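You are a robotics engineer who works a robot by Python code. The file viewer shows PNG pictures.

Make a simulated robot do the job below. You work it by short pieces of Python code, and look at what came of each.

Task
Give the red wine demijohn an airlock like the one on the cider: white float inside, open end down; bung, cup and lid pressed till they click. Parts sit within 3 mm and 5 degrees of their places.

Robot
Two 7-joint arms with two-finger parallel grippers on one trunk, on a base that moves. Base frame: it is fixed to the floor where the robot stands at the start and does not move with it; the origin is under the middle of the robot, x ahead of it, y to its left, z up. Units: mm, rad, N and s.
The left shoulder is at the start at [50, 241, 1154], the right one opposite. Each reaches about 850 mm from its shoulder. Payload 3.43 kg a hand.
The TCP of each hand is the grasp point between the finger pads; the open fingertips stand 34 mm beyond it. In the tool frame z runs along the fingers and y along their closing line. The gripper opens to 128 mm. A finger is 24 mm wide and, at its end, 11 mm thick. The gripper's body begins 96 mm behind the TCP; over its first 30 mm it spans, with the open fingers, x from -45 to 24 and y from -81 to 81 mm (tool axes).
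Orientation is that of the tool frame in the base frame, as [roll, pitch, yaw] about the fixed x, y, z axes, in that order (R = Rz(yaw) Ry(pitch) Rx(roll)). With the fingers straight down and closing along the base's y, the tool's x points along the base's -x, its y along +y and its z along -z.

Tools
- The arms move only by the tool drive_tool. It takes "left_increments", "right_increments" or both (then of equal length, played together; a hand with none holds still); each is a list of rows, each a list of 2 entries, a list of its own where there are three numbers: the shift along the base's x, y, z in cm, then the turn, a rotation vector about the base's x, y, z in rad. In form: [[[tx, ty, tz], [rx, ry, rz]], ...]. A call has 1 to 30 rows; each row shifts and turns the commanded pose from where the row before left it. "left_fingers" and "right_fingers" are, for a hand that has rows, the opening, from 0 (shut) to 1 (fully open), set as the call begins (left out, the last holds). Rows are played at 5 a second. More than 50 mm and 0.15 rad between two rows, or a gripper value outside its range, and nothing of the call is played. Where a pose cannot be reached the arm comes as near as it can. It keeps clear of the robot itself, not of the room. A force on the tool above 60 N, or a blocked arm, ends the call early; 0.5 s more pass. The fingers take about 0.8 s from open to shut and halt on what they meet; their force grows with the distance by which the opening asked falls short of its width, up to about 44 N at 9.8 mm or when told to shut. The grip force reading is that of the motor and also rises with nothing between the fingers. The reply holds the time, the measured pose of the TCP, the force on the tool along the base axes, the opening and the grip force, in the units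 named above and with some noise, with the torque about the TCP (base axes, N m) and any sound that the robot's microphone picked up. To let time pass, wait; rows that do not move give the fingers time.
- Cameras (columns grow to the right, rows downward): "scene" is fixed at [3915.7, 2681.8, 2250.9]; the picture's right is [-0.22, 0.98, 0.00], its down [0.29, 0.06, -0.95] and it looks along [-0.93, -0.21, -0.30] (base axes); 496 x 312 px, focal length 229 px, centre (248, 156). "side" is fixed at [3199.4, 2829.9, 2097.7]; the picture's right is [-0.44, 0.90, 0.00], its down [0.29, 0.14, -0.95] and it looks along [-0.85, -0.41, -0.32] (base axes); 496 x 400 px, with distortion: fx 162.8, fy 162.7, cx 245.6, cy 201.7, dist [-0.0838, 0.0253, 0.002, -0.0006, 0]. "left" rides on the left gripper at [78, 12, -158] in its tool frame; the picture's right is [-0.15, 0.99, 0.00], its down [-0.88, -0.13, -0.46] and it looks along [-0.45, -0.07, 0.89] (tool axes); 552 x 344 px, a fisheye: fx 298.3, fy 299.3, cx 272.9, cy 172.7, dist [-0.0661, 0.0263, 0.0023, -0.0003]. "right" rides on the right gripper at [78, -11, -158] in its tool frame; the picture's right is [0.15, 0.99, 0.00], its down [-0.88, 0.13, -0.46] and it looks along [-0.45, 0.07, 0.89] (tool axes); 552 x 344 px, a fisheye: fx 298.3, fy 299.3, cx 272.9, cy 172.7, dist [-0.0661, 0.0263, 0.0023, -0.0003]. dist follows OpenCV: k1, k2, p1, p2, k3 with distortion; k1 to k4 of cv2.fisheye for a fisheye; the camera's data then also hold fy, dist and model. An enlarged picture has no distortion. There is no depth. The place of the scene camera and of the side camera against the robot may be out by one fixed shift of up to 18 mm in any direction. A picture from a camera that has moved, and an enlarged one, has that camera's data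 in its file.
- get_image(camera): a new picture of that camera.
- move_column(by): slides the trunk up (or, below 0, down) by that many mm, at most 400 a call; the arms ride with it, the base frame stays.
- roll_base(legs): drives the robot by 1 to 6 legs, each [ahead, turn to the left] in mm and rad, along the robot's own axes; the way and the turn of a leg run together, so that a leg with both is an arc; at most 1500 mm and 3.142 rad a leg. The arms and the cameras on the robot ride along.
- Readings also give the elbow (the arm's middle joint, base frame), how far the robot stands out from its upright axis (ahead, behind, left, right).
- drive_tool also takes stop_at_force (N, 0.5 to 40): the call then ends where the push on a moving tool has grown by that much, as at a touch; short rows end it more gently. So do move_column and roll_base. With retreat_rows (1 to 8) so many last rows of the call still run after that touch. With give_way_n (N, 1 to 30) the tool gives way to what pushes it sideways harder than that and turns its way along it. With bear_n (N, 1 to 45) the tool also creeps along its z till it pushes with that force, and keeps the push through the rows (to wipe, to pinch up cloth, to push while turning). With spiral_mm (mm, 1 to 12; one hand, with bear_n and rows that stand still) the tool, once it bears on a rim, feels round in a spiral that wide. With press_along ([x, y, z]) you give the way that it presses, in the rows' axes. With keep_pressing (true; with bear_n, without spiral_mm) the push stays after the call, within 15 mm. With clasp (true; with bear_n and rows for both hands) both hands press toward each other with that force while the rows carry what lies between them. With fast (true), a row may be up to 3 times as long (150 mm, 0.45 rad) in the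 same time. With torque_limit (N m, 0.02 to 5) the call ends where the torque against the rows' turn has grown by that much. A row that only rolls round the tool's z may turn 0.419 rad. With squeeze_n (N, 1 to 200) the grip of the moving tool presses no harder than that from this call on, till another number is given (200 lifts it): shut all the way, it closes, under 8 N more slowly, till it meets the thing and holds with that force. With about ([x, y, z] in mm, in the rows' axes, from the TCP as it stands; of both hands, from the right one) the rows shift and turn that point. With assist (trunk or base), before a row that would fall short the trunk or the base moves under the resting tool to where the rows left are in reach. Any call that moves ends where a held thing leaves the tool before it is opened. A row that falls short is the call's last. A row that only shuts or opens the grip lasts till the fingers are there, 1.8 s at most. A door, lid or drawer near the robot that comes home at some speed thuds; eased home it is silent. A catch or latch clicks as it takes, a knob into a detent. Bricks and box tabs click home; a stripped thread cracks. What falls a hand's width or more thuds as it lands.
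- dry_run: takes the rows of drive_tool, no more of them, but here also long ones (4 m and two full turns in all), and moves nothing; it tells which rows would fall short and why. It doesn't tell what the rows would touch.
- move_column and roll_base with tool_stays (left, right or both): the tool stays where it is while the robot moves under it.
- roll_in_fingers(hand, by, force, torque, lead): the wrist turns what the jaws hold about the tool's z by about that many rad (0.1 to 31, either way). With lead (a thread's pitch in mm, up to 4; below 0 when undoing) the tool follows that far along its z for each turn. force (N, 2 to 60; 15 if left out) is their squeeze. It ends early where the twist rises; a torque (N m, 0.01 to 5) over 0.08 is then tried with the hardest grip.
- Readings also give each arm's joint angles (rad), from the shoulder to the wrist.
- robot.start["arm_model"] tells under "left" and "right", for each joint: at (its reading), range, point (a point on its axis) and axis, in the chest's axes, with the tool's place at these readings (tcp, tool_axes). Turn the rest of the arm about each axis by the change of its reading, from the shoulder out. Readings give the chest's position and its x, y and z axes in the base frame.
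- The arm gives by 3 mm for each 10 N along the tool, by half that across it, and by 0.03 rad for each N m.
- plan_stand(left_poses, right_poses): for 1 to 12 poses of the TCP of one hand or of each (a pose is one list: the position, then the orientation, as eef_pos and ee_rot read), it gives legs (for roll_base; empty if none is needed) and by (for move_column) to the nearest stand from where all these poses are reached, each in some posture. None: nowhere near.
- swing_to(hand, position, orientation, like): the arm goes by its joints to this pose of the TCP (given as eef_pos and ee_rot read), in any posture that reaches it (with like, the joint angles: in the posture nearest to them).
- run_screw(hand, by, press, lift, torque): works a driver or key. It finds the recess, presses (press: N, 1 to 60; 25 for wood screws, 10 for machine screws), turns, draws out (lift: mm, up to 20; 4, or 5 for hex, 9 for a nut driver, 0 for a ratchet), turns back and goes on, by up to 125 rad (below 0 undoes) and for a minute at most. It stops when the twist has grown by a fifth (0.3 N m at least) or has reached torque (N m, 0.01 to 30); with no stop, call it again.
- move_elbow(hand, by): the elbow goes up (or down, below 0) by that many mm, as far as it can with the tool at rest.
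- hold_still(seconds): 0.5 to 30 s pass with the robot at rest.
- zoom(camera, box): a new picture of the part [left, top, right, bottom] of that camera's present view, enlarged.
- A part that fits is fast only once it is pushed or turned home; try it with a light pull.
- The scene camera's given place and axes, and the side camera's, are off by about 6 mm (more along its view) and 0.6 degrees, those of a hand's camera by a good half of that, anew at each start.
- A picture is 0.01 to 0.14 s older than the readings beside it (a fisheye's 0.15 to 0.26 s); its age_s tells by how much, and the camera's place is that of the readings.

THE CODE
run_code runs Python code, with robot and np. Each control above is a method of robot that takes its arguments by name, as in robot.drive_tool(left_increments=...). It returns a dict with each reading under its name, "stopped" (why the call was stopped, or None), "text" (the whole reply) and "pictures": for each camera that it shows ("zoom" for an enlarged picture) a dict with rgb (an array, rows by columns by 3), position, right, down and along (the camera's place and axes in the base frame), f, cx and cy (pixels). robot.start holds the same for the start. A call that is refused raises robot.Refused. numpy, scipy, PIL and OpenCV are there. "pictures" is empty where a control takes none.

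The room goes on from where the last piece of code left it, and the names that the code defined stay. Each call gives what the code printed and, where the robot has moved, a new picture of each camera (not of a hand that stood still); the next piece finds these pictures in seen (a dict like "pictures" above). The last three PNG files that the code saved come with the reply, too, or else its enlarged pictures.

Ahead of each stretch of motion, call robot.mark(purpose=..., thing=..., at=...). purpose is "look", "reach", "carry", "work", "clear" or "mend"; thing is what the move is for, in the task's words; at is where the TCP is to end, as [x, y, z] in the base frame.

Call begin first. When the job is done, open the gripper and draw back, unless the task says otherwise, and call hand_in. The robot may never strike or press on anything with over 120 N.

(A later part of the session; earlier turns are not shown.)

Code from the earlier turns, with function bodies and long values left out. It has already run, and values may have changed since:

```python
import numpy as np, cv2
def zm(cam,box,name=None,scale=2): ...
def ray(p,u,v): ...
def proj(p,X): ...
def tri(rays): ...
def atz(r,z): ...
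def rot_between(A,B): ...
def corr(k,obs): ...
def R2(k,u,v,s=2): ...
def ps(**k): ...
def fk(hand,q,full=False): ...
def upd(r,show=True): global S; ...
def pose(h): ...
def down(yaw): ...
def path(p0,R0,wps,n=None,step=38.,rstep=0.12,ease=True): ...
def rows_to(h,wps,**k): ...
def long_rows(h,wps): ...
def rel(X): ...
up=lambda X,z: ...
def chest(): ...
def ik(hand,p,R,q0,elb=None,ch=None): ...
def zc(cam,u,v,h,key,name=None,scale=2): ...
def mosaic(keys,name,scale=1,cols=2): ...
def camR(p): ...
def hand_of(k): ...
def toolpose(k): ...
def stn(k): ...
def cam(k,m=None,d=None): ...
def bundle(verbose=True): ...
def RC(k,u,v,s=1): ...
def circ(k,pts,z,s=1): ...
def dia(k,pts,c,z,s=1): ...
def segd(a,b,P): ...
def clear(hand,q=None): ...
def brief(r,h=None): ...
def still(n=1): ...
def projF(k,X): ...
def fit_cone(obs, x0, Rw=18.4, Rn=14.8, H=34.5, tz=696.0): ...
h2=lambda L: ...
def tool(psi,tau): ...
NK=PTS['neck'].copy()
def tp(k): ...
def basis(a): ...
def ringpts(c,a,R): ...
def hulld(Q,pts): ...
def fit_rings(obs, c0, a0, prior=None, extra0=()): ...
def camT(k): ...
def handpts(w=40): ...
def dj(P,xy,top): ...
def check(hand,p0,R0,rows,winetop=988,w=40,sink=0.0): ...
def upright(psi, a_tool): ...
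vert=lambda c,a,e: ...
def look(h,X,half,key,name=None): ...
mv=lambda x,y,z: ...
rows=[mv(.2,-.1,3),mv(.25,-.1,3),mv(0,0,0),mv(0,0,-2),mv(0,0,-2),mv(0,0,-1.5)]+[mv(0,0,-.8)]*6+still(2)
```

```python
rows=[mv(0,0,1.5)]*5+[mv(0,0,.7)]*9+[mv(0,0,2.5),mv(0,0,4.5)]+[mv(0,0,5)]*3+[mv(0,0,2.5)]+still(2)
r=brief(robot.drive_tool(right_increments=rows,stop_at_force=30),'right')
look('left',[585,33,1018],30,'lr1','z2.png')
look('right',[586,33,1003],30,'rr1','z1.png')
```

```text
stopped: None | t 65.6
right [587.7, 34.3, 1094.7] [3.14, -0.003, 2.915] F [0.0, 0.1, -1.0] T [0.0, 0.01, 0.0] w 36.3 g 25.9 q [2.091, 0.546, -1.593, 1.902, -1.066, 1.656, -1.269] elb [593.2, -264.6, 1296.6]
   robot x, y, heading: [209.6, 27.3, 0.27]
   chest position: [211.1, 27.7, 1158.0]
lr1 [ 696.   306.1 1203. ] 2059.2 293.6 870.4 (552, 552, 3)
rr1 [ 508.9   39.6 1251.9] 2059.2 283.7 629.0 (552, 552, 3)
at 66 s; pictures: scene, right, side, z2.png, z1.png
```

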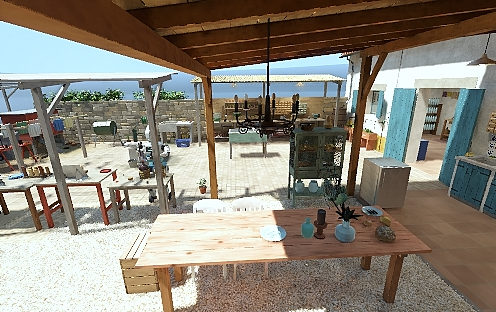

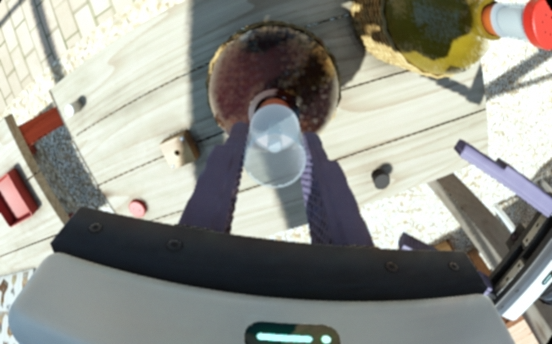

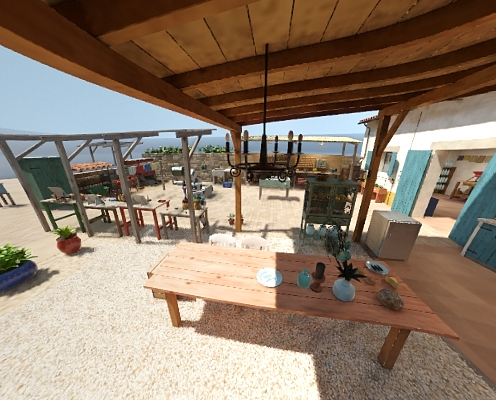

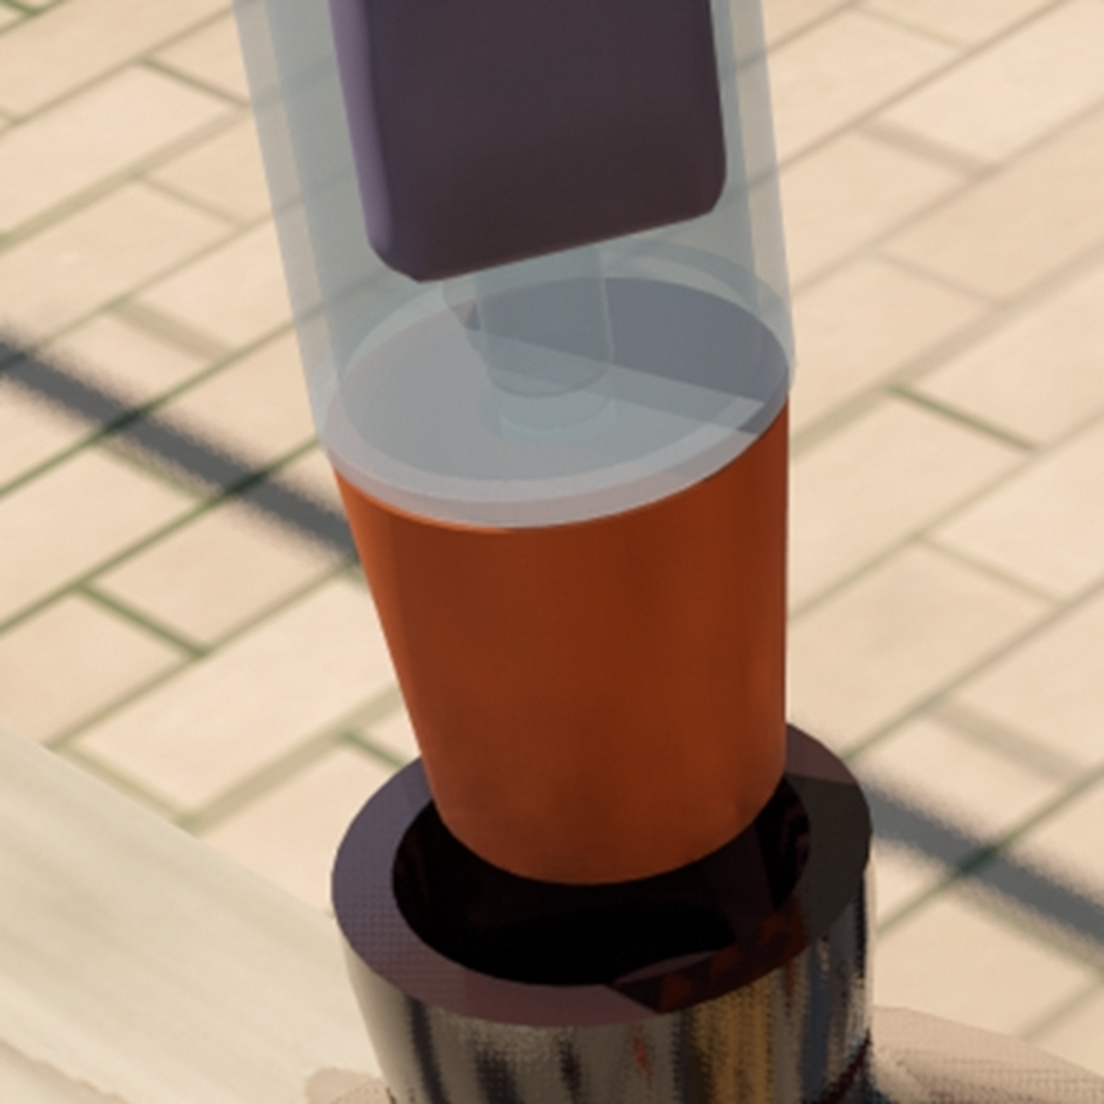

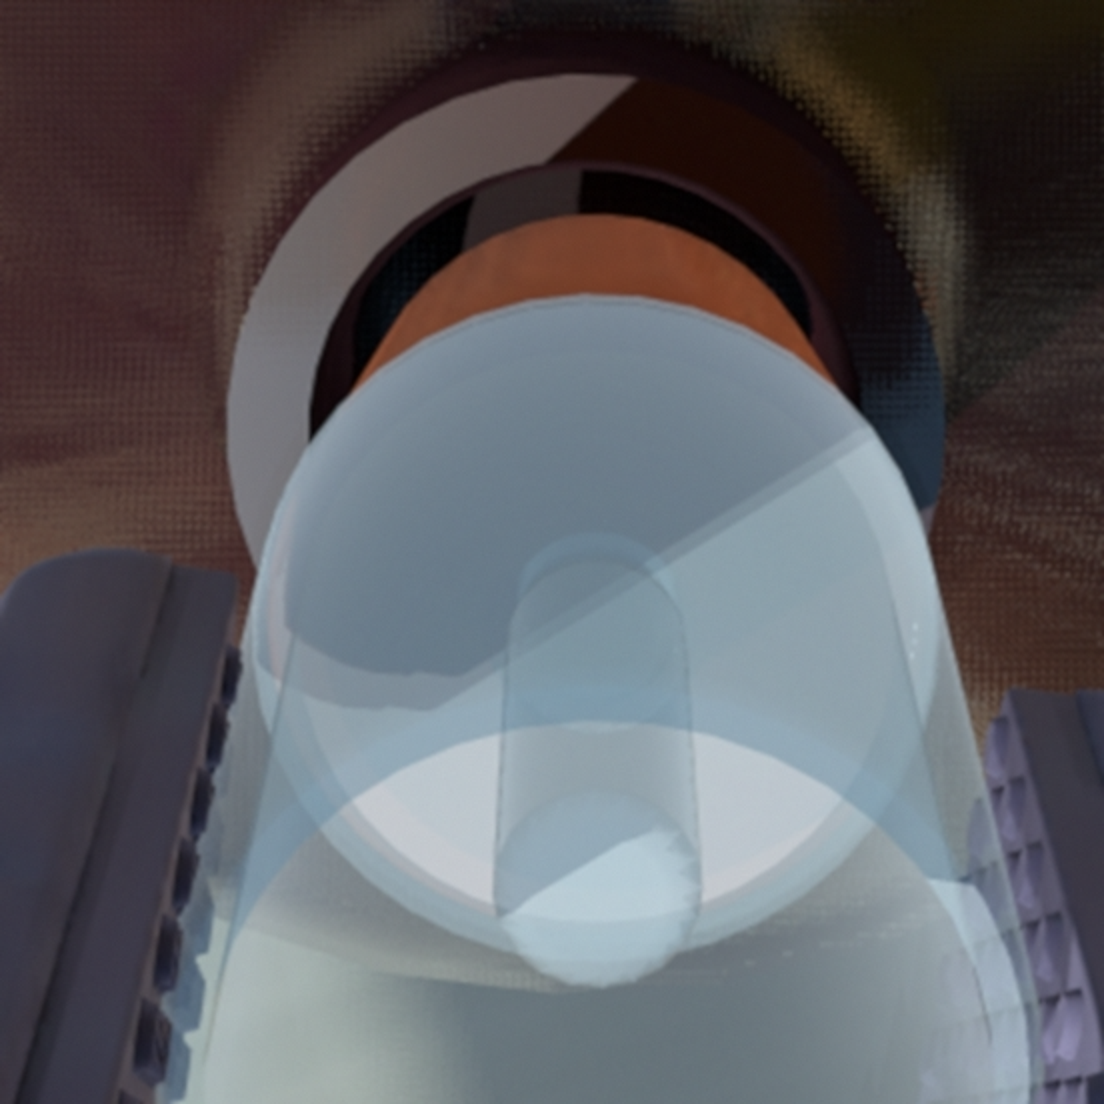

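```python
CL=cam('lr1'); CRt=cam('rr1')
def lat(k,kR,lpts,rpts): pass
# neck, each camera on its own (vertical)
nl_out=h2([(418,759),(355,815),(331,885),(365,960),(450,1008),(570,1025),(700,1005),(820,935),(872,830),(845,765),(790,724)])
nl_in=h2([(434,801),(392,880),(420,940),(490,975),(580,985),(810,840)])
nr_out=h2([(226,410),(255,280),(340,168),(460,93),(580,73),(635,76),(946,410),(925,310)])
nr_in=h2([(308,410),(335,310),(420,215),(545,163)])
nL,_,_,res,sd=fit_rings([(CL,[(0,23.55)],nl_out),(CL,[(0,18.27)],nl_in)],NK,[0,0,-1],prior=vert); print('neck L',nL,res)
nR,_,_,res,sd=fit_rings([(CRt,[(0,23.55)],nr_out),(CRt,[(0,18.27)],nr_in)],NK,[0,0,-1],prior=vert); print('neck R',nR,res)
# shift the right camera so that both agree on the neck, then fit the bung in both
CR2=dict(CRt); CR2['position']=CRt['position']+(nL-nR)
sl=h2([(338,490),(375,600),(420,750),(445,820),(500,865),(585,884),(680,868),(750,825),(785,760),(788,600),(789,440)])
tl=h2([(400,512),(490,530)])
sr=h2([(360,380),(410,305),(490,240),(595,213),(700,238),(770,292),(825,372)])
bq,aq,_,res,sd=fit_rings([(CL,[(0,18.4),(35.4,15)],sl),(CL,[(0,18.4)],tl),(CR2,[(0,18.4),(35.4,15)],sr)],nL+[0,0,44],[0,0,-1])
print('bung top',bq,np.round(aq,4).tolist(),res,sd); print('top-neck',bq-nL,'bottom-neck',bq+35.4*aq-nL)
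```

```text
neck L [584.79  32.7  987.46] [-0.26  0.97  0.62 -0.51 -1.01 -0.29  1.06  0.04  0.12 -0.04  0.01 -1.29  0.09  0.64 -0.24 -0.22 -0.26  0.26  0.05]
neck R [584.32  33.72 990.31] [-0.45  1.2   0.05  1.13  0.12  0.24  0.06 -0.4  -0.7   0.21 -1.29 -0.79  0.01  0.02]
bung top [ 583.37   33.5  1030.9 ] [-0.0028, -0.0004, -1.0] [ 1.3  -0.53 -0.42 -1.86 -1.62  1.05  1.62  0.27  0.23  0.91  0.59 -0.33  0.06 -0.17 -0.78 -0.69  0.37 -0.35 -1.23 -1.63] [0.09 0.15 0.12 0.   0.01]
top-neck [-1.42  0.8  43.44] bottom-neck [-1.52  0.78  8.04]
at 66 s; pictures: none, as the robot has not moved
```

```python
rows=[mv(.8,-.4,-2),mv(.7,-.4,-5),mv(0,0,-6),mv(0,0,-5),mv(0,0,-3),mv(0,0,-2)]+[mv(0,0,-1)]*7+still(2)
r=brief(robot.drive_tool(right_increments=rows),'right')
look('left',[585,33,1015],25,'lr2','z2.png')
```

```text
stopped: None | t 68.7
right [589.5, 33.0, 1067.1] [3.142, -0.001, 2.915] F [0.0, -0.8, 4.4] T [-0.1, -0.03, -0.03] w 36.3 g 25.9 q [2.044, 0.555, -1.62, 1.944, -1.122, 1.613, -1.253] elb [597.7, -266.6, 1281.3]
   robot x, y, heading: [209.6, 27.3, 0.27]
   chest position: [210.8, 27.7, 1158.0]
lr2 [ 695.7  306.1 1203. ] 2059.2 292.2 850.7 (552, 552, 3)
at 69 s; pictures: scene, right, side, z2.png
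```

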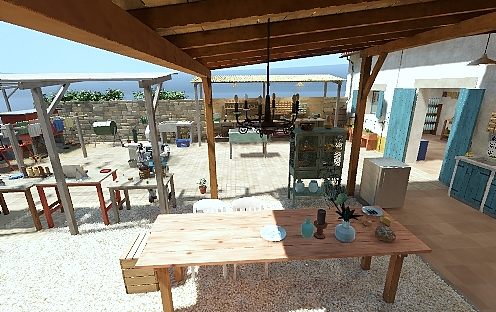

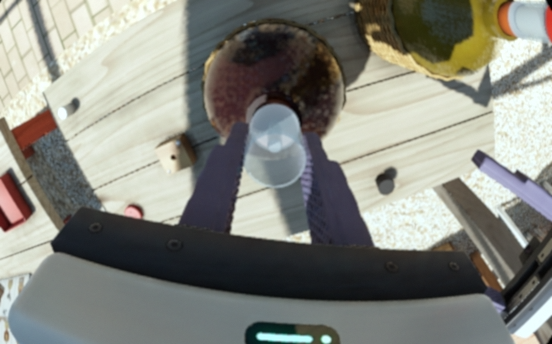

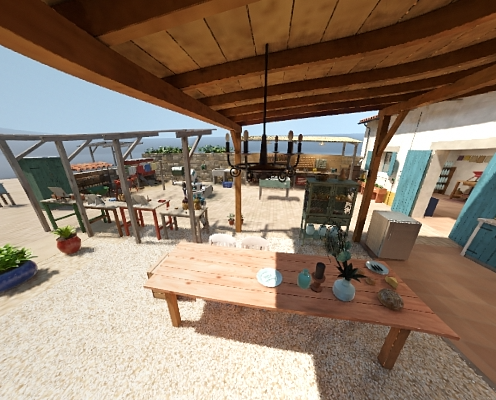

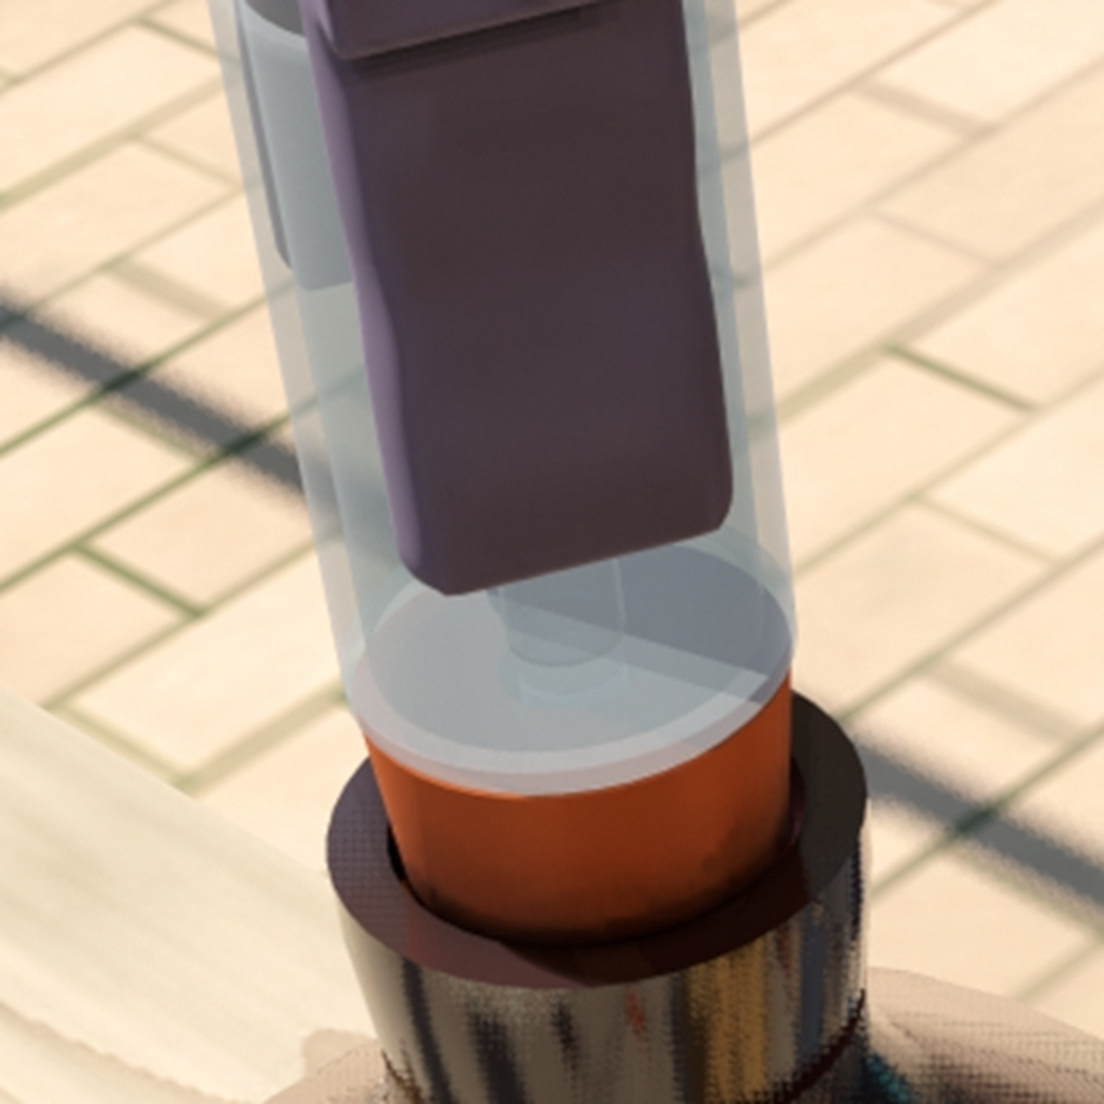

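```python
r=brief(robot.drive_tool(right_increments=still(10),bear_n=30),'right')
look('left',[585,33,1015],25,'lr3','z2.png')
```

```text
stopped: None | t 71.0
right [589.1, 33.1, 1067.1] [3.14, 0.002, 2.911] F [0.3, -3.6, 31.8] T [-0.33, 0.12, 0.01] w 36.3 g 25.6 q [2.039, 0.555, -1.616, 1.944, -1.129, 1.613, -1.251] elb [598.4, -266.6, 1283.1]
   robot x, y, heading: [209.6, 27.3, 0.27]
   chest position: [209.4, 27.0, 1157.6]
lr3 [ 695.5  305.3 1206. ] 2059.2 288.4 835.3 (552, 552, 3)
at 71 s; pictures: scene, side, z2.png
```

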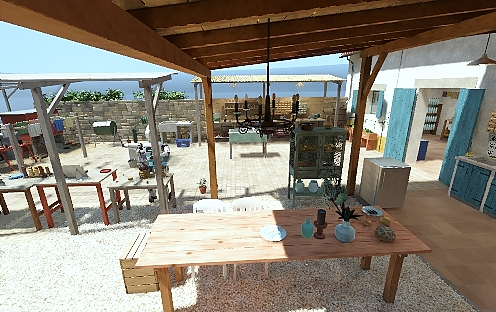

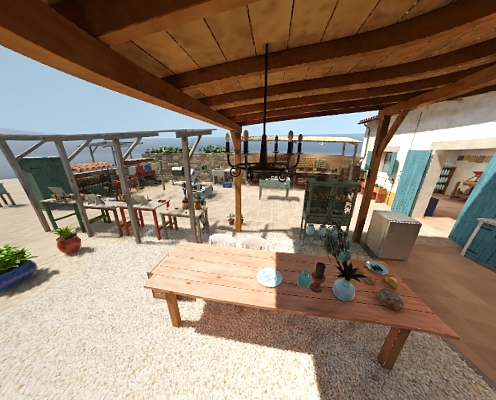

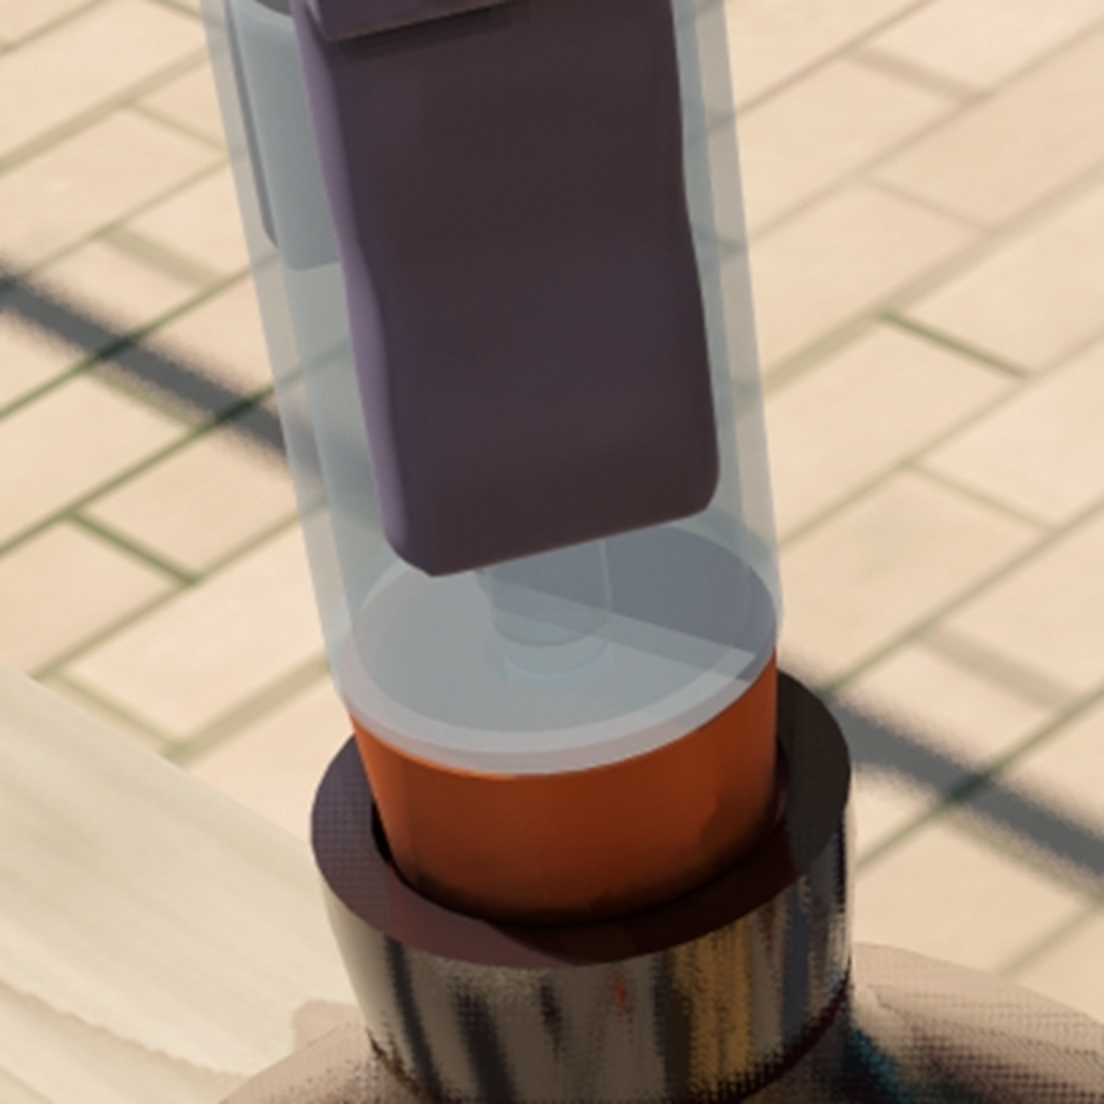

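```python
r=brief(robot.drive_tool(right_increments=[mv(0,0,4)]*3+still(1)),'right')
robot.mark(purpose='mend',thing='orange bung',at=[589,33,1027])
dz=1027.5-(r['right_eef_pos'][2]-r['right_ft_force'][2]/2.4)
print(dz)
r=brief(robot.drive_tool(right_increments=still(3)+[mv(0,0,dz*f) for f in(.15,.3,.3,.18,.07)]+still(2),right_fingers=0.38),'right')
look('left',[585,33,1010],25,'ls1','z2.png')
```

```text
stopped: None | t 71.9
right [589.9, 33.2, 1067.2] [-3.14, -0.005, 2.915] F [-1.5, -0.3, 1.5] T [-0.03, 0.1, 0.03] w 36.3 g 25.7 q [2.037, 0.555, -1.613, 1.939, -1.122, 1.62, -1.255] elb [599.1, -264.9, 1280.7]
   robot x, y, heading: [209.6, 27.3, 0.27]
   chest position: [210.2, 27.7, 1156.3]
-39.075000000000045
stopped: None | t 74.5
right [589.9, 33.2, 1026.1] [3.141, -0.001, 2.915] F [1.1, -0.5, -0.6] T [-0.01, 0.03, 0.0] w 48.7 g 0.0 q [1.965, 0.565, -1.656, 2.002, -1.215, 1.55, -1.225] elb [605.9, -266.3, 1261.9]
   robot x, y, heading: [209.6, 27.3, 0.27]
   chest position: [210.5, 27.8, 1156.6]
ls1 [ 696.2  306.7 1204.7] 2059.2 286.1 816.1 (552, 552, 3)
at 75 s; pictures: scene, right, side, z2.png
```

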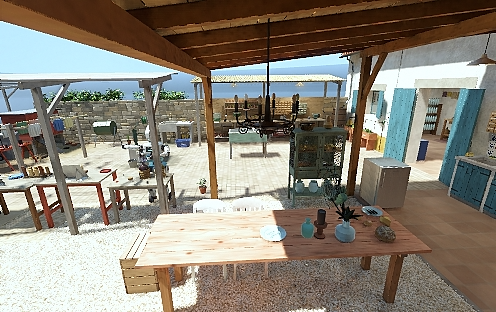

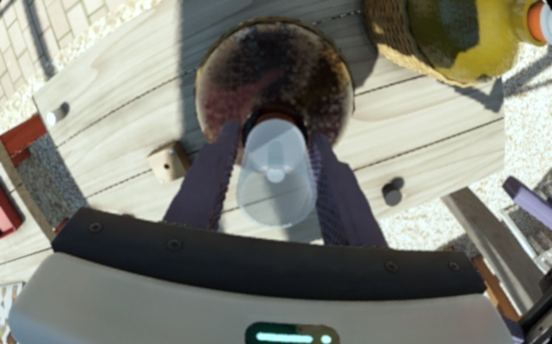

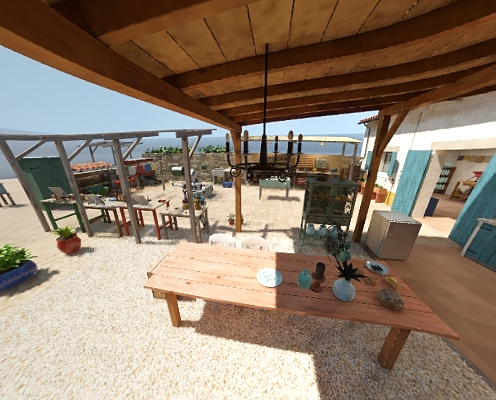

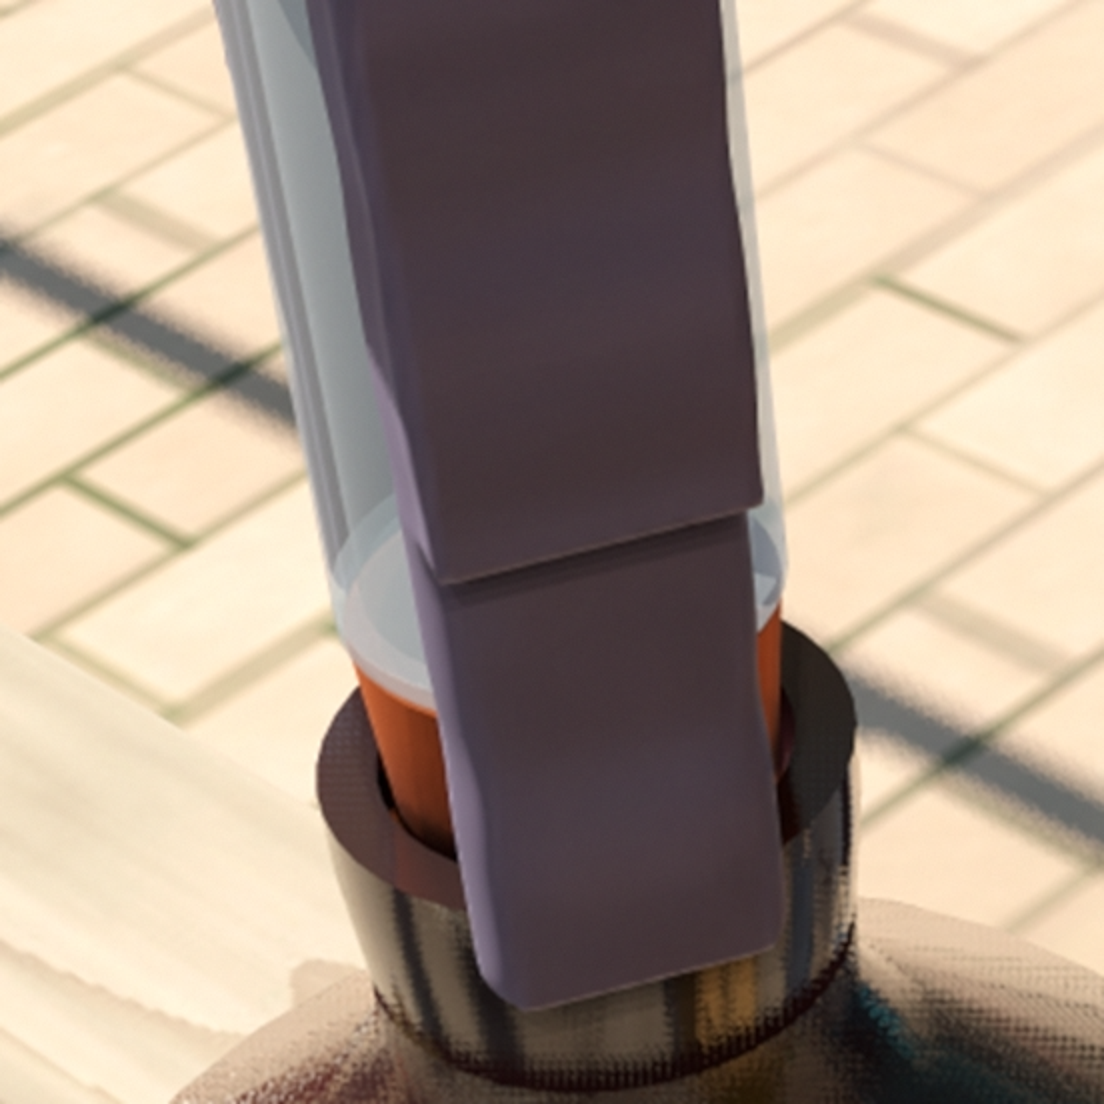

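```python
r=brief(robot.drive_tool(right_increments=[mv(-.5,0,3)]+still(1)),'right')
r=brief(robot.drive_tool(right_increments=still(1),right_fingers=0.0,squeeze_n=200),'right')
if r['right_grip_width']<40:
    r=brief(robot.drive_tool(right_increments=still(8),bear_n=20),'right')
look('left',[585,33,1010],25,'ls2','z2.png')
```

```text
stopped: None | t 75.0
right [588.8, 32.8, 1029.0] [3.141, -0.001, 2.915] F [0.2, 0.4, 0.0] T [-0.03, -0.02, 0.0] w 48.7 g 0.0 q [1.97, 0.567, -1.651, 2.004, -1.208, 1.555, -1.223] elb [609.2, -264.0, 1264.2]
   robot x, y, heading: [209.6, 27.3, 0.27]
   chest position: [210.4, 27.8, 1156.6]
stopped: None | t 76.0
right [589.0, 32.8, 1029.2] [3.141, -0.001, 2.915] F [-0.3, 0.0, -0.4] T [-0.04, -0.03, -0.03] w 37.1 g 43.8 q [1.97, 0.567, -1.651, 2.002, -1.208, 1.555, -1.225] elb [609.2, -264.0, 1264.2]
   robot x, y, heading: [209.6, 27.3, 0.27]
   chest position: [210.5, 27.8, 1156.6]
stopped: None | t 77.8
right [589.0, 33.0, 1029.1] [3.141, 0.001, 2.915] F [0.6, -2.0, 19.3] T [-0.23, 0.13, 0.04] w 37.1 g 43.9 q [1.967, 0.565, -1.649, 2.0, -1.211, 1.557, -1.225] elb [609.2, -264.0, 1264.2]
   robot x, y, heading: [209.6, 27.3, 0.27]
   chest position: [210.0, 28.3, 1156.9]
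ls2 [ 695.8  306.  1204.5] 2059.2 287.5 819.4 (552, 552, 3)
at 78 s; pictures: scene, right, side, z2.png
```

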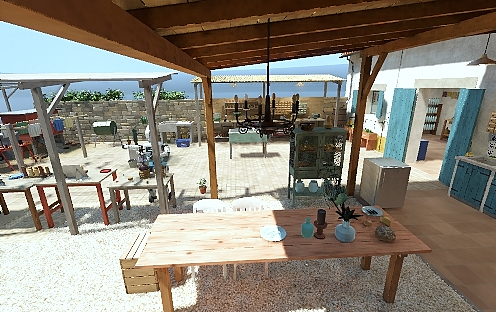

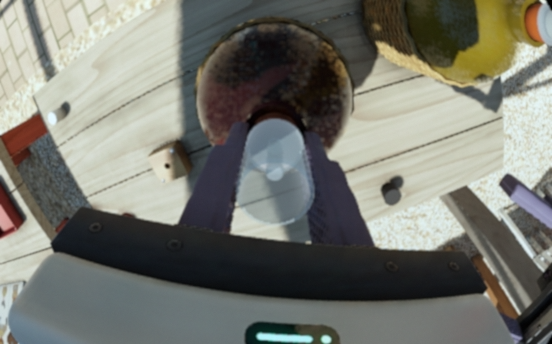

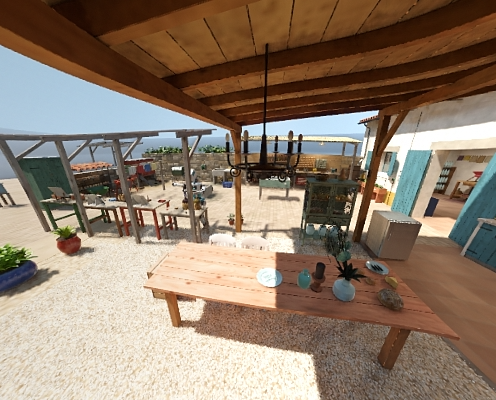

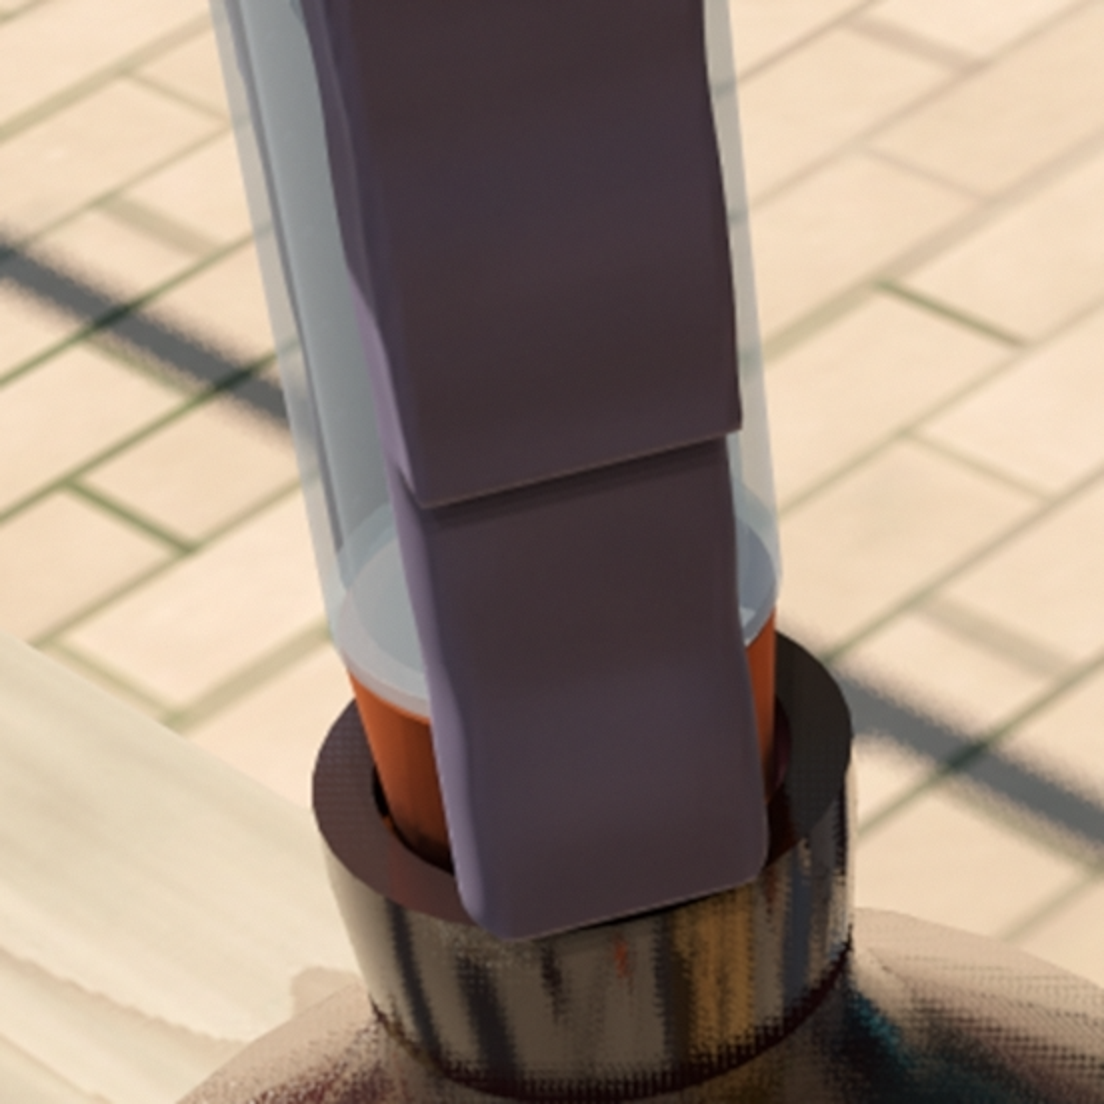

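```python
r=brief(robot.drive_tool(right_increments=[mv(0,0,2)]*3+[mv(0,0,.8)]*8+still(2),stop_at_force=25),'right')
look('left',[585,33,1010],25,'ls3','z2.png')
```

```text
stopped: None | t 80.6
right [587.3, 31.5, 1034.3] [3.139, -0.002, 2.915] F [-0.4, 1.8, -1.3] T [0.1, 0.02, -0.02] w 37.1 g 44.2 q [1.97, 0.572, -1.639, 2.002, -1.203, 1.564, -1.227] elb [604.0, -271.8, 1260.9]
   robot x, y, heading: [209.6, 27.3, 0.27]
   chest position: [210.7, 26.7, 1158.1]
ls3 [ 696.5  307.3 1205.1] 2059.2 290.3 817.0 (552, 552, 3)
at 81 s; pictures: scene, right, side, z2.png
```

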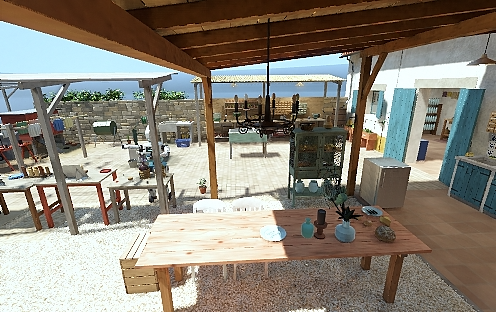

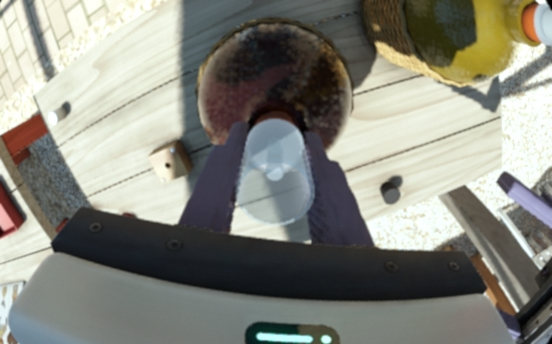

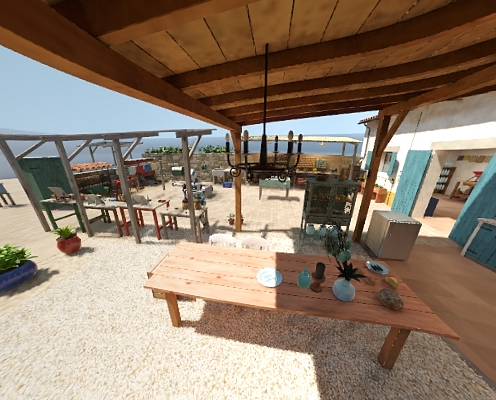

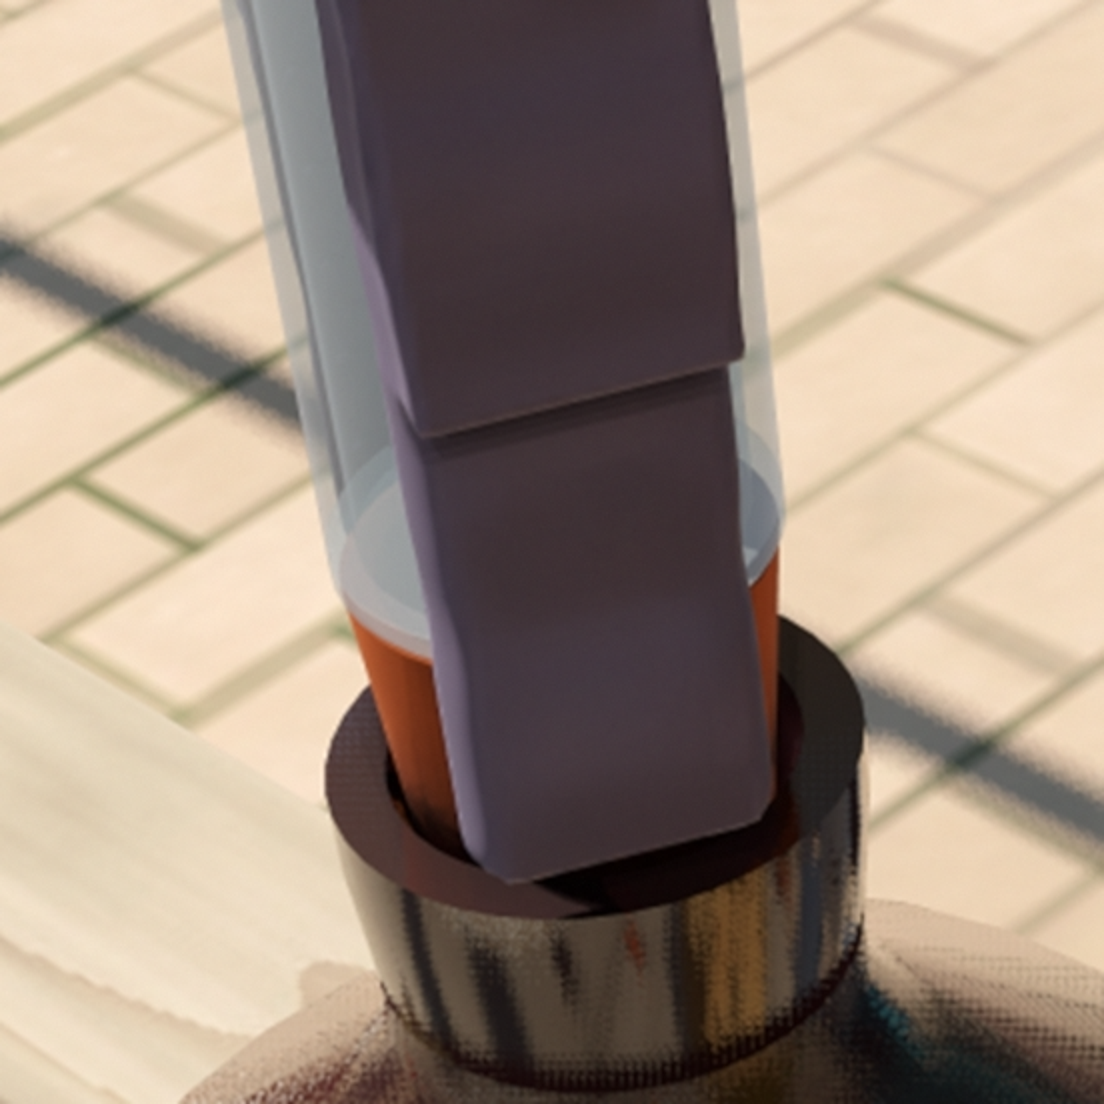

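```python
up_=[mv(0.3,0.6,8),mv(0.2,0.4,18),mv(0,0,24),mv(0,0,18),mv(0,0,7),mv(0,0,0)]
dn_=[mv(0,0,-z) for z in(8,16,16,12,8,6,5,4,3,3,3)]
r=brief(robot.drive_tool(right_increments=up_+dn_+still(2)),'right')
look('left',[585,33,1010],25,'ls4','z2.png')
```

```text
stopped: None | t 84.5
right [587.9, 34.5, 1028.1] [-3.141, 0.0, 2.914] F [1.3, -1.0, 12.6] T [-0.11, 0.1, 0.02] w 37.1 g 44.3 q [1.962, 0.565, -1.644, 2.002, -1.213, 1.559, -1.22] elb [608.2, -268.7, 1263.4]
   robot x, y, heading: [209.6, 27.3, 0.27]
   chest position: [210.7, 28.2, 1158.5]
ls4 [ 696.   305.9 1204.8] 2059.2 283.7 813.3 (552, 552, 3)
at 85 s; pictures: scene, right, side, z2.png
```

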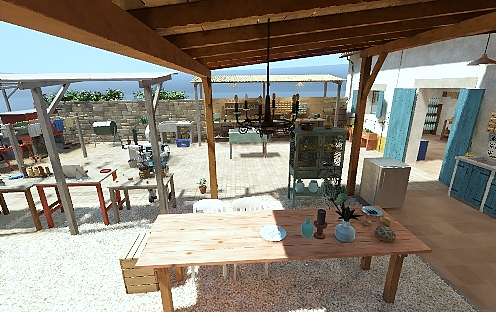

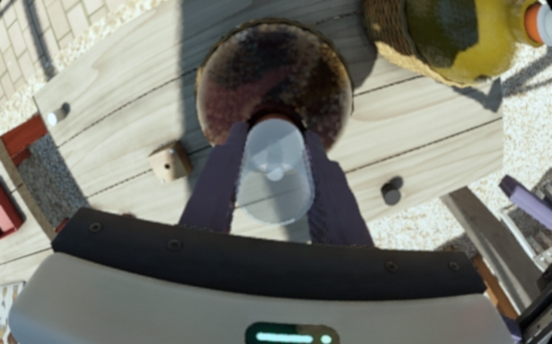

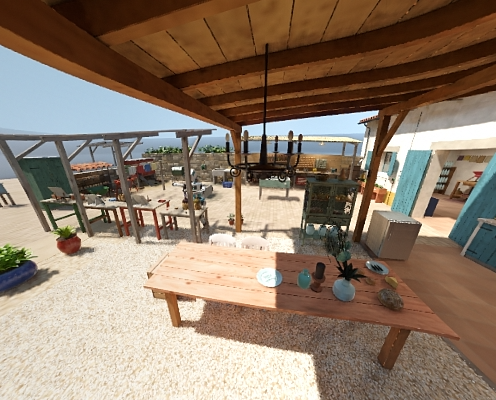

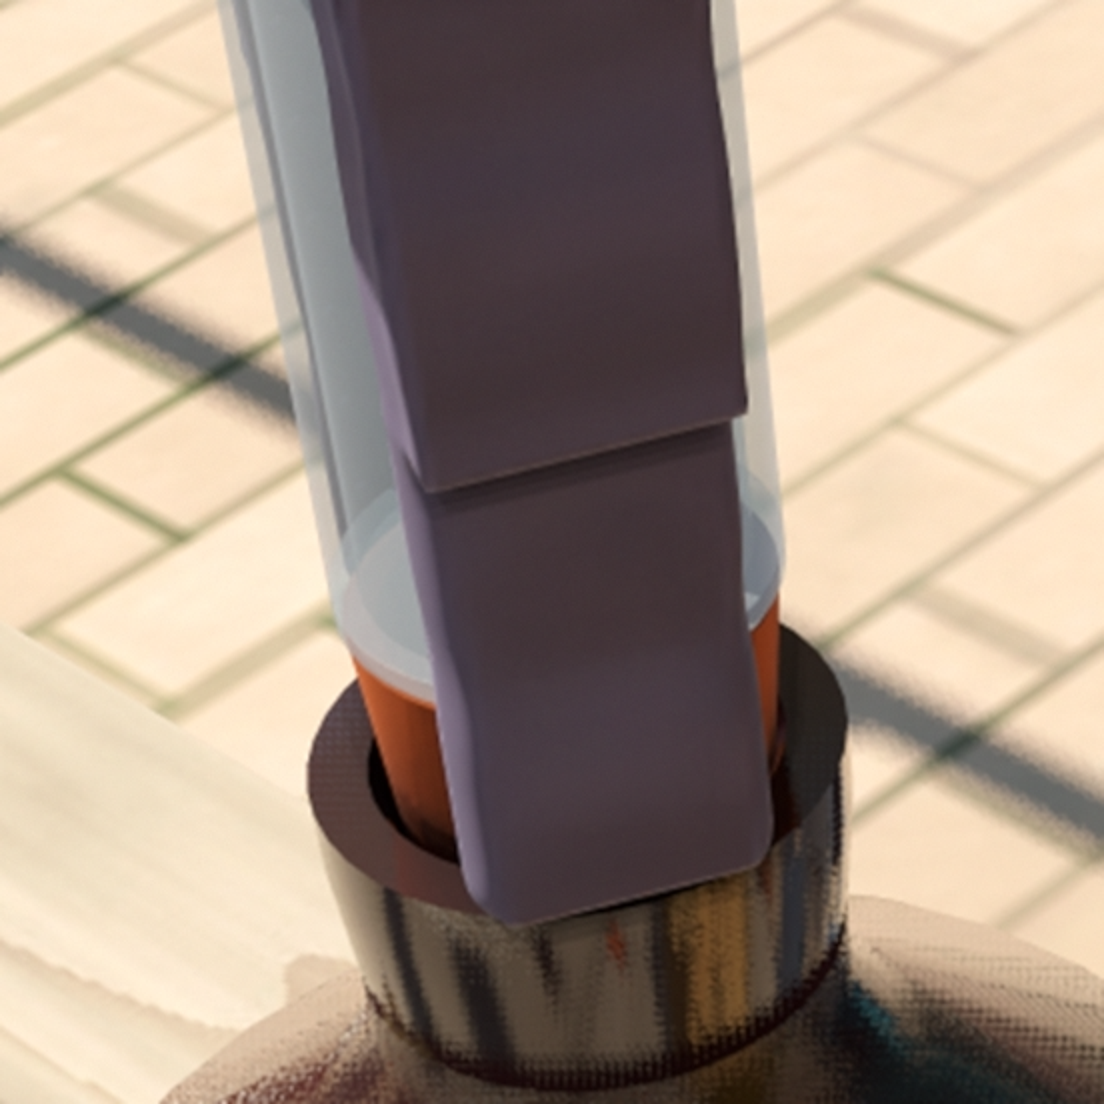

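```python
robot.mark(purpose='mend',thing='cup',at=[588,33,1112])
r=brief(robot.drive_tool(right_increments=[mv(.4,-.4,2.5),mv(.4,-.4,2.5)]),'right')
r=brief(robot.drive_tool(right_increments=still(2)+[mv(0,0,z) for z in(6,12,12,6,2)]+still(1),right_fingers=0.38),'right')
r=brief(robot.drive_tool(right_increments=still(1),right_fingers=0.0),'right')
if 34<r['right_grip_width']<40:
    r=brief(robot.drive_tool(right_increments=[mv(0,0,z) for z in(5,12,15,9,4)]+still(2)),'right')
look('left',[585,33,1035],36,'lt1','z2.png')
```

```text
stopped: None | t 85.3
right [589.3, 33.3, 1028.5] [-3.141, -0.002, 2.914] F [-0.7, -0.3, 0.2] T [-0.02, 0.05, -0.06] w 36.6 g 43.7 q [1.962, 0.565, -1.642, 2.0, -1.211, 1.56, -1.223] elb [608.2, -268.7, 1263.4]
   robot x, y, heading: [209.6, 27.3, 0.27]
   chest position: [210.7, 28.6, 1158.3]
stopped: None | t 87.6
right [588.9, 31.4, 1065.2] [-3.141, -0.002, 2.914] F [0.1, 0.7, -0.1] T [-0.02, -0.05, 0.01] w 48.5 g 0.0 q [2.012, 0.565, -1.588, 1.953, -1.141, 1.632, -1.244] elb [601.7, -268.7, 1274.1]
   robot x, y, heading: [209.6, 27.3, 0.27]
   chest position: [210.7, 28.6, 1158.5]
stopped: None | t 88.9
right [588.9, 31.9, 1065.6] [3.141, -0.002, 2.914] F [0.2, -0.2, -0.7] T [0.0, 0.0, -0.01] w 36.6 g 44.1 q [2.012, 0.565, -1.588, 1.953, -1.141, 1.632, -1.244] elb [601.7, -268.7, 1274.1]
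   robot x, y, heading: [209.6, 27.3, 0.27]
   chest position: [210.7, 28.6, 1158.5]
stopped: None | t 90.4
right [588.7, 33.1, 1112.4] [3.141, -0.002, 2.914] F [0.4, 0.5, -0.6] T [-0.03, -0.02, -0.02] w 36.6 g 44.0 q [2.091, 0.543, -1.545, 1.871, -1.052, 1.71, -1.272] elb [592.5, -264.8, 1297.3]
   robot x, y, heading: [209.6, 27.3, 0.27]
   chest position: [210.7, 28.6, 1158.5]
lt1 [ 696.9  306.7 1203.6] 1988.4 302.9 946.6 (552, 552, 3)
at 90 s; pictures: scene, right, side, z2.png
```

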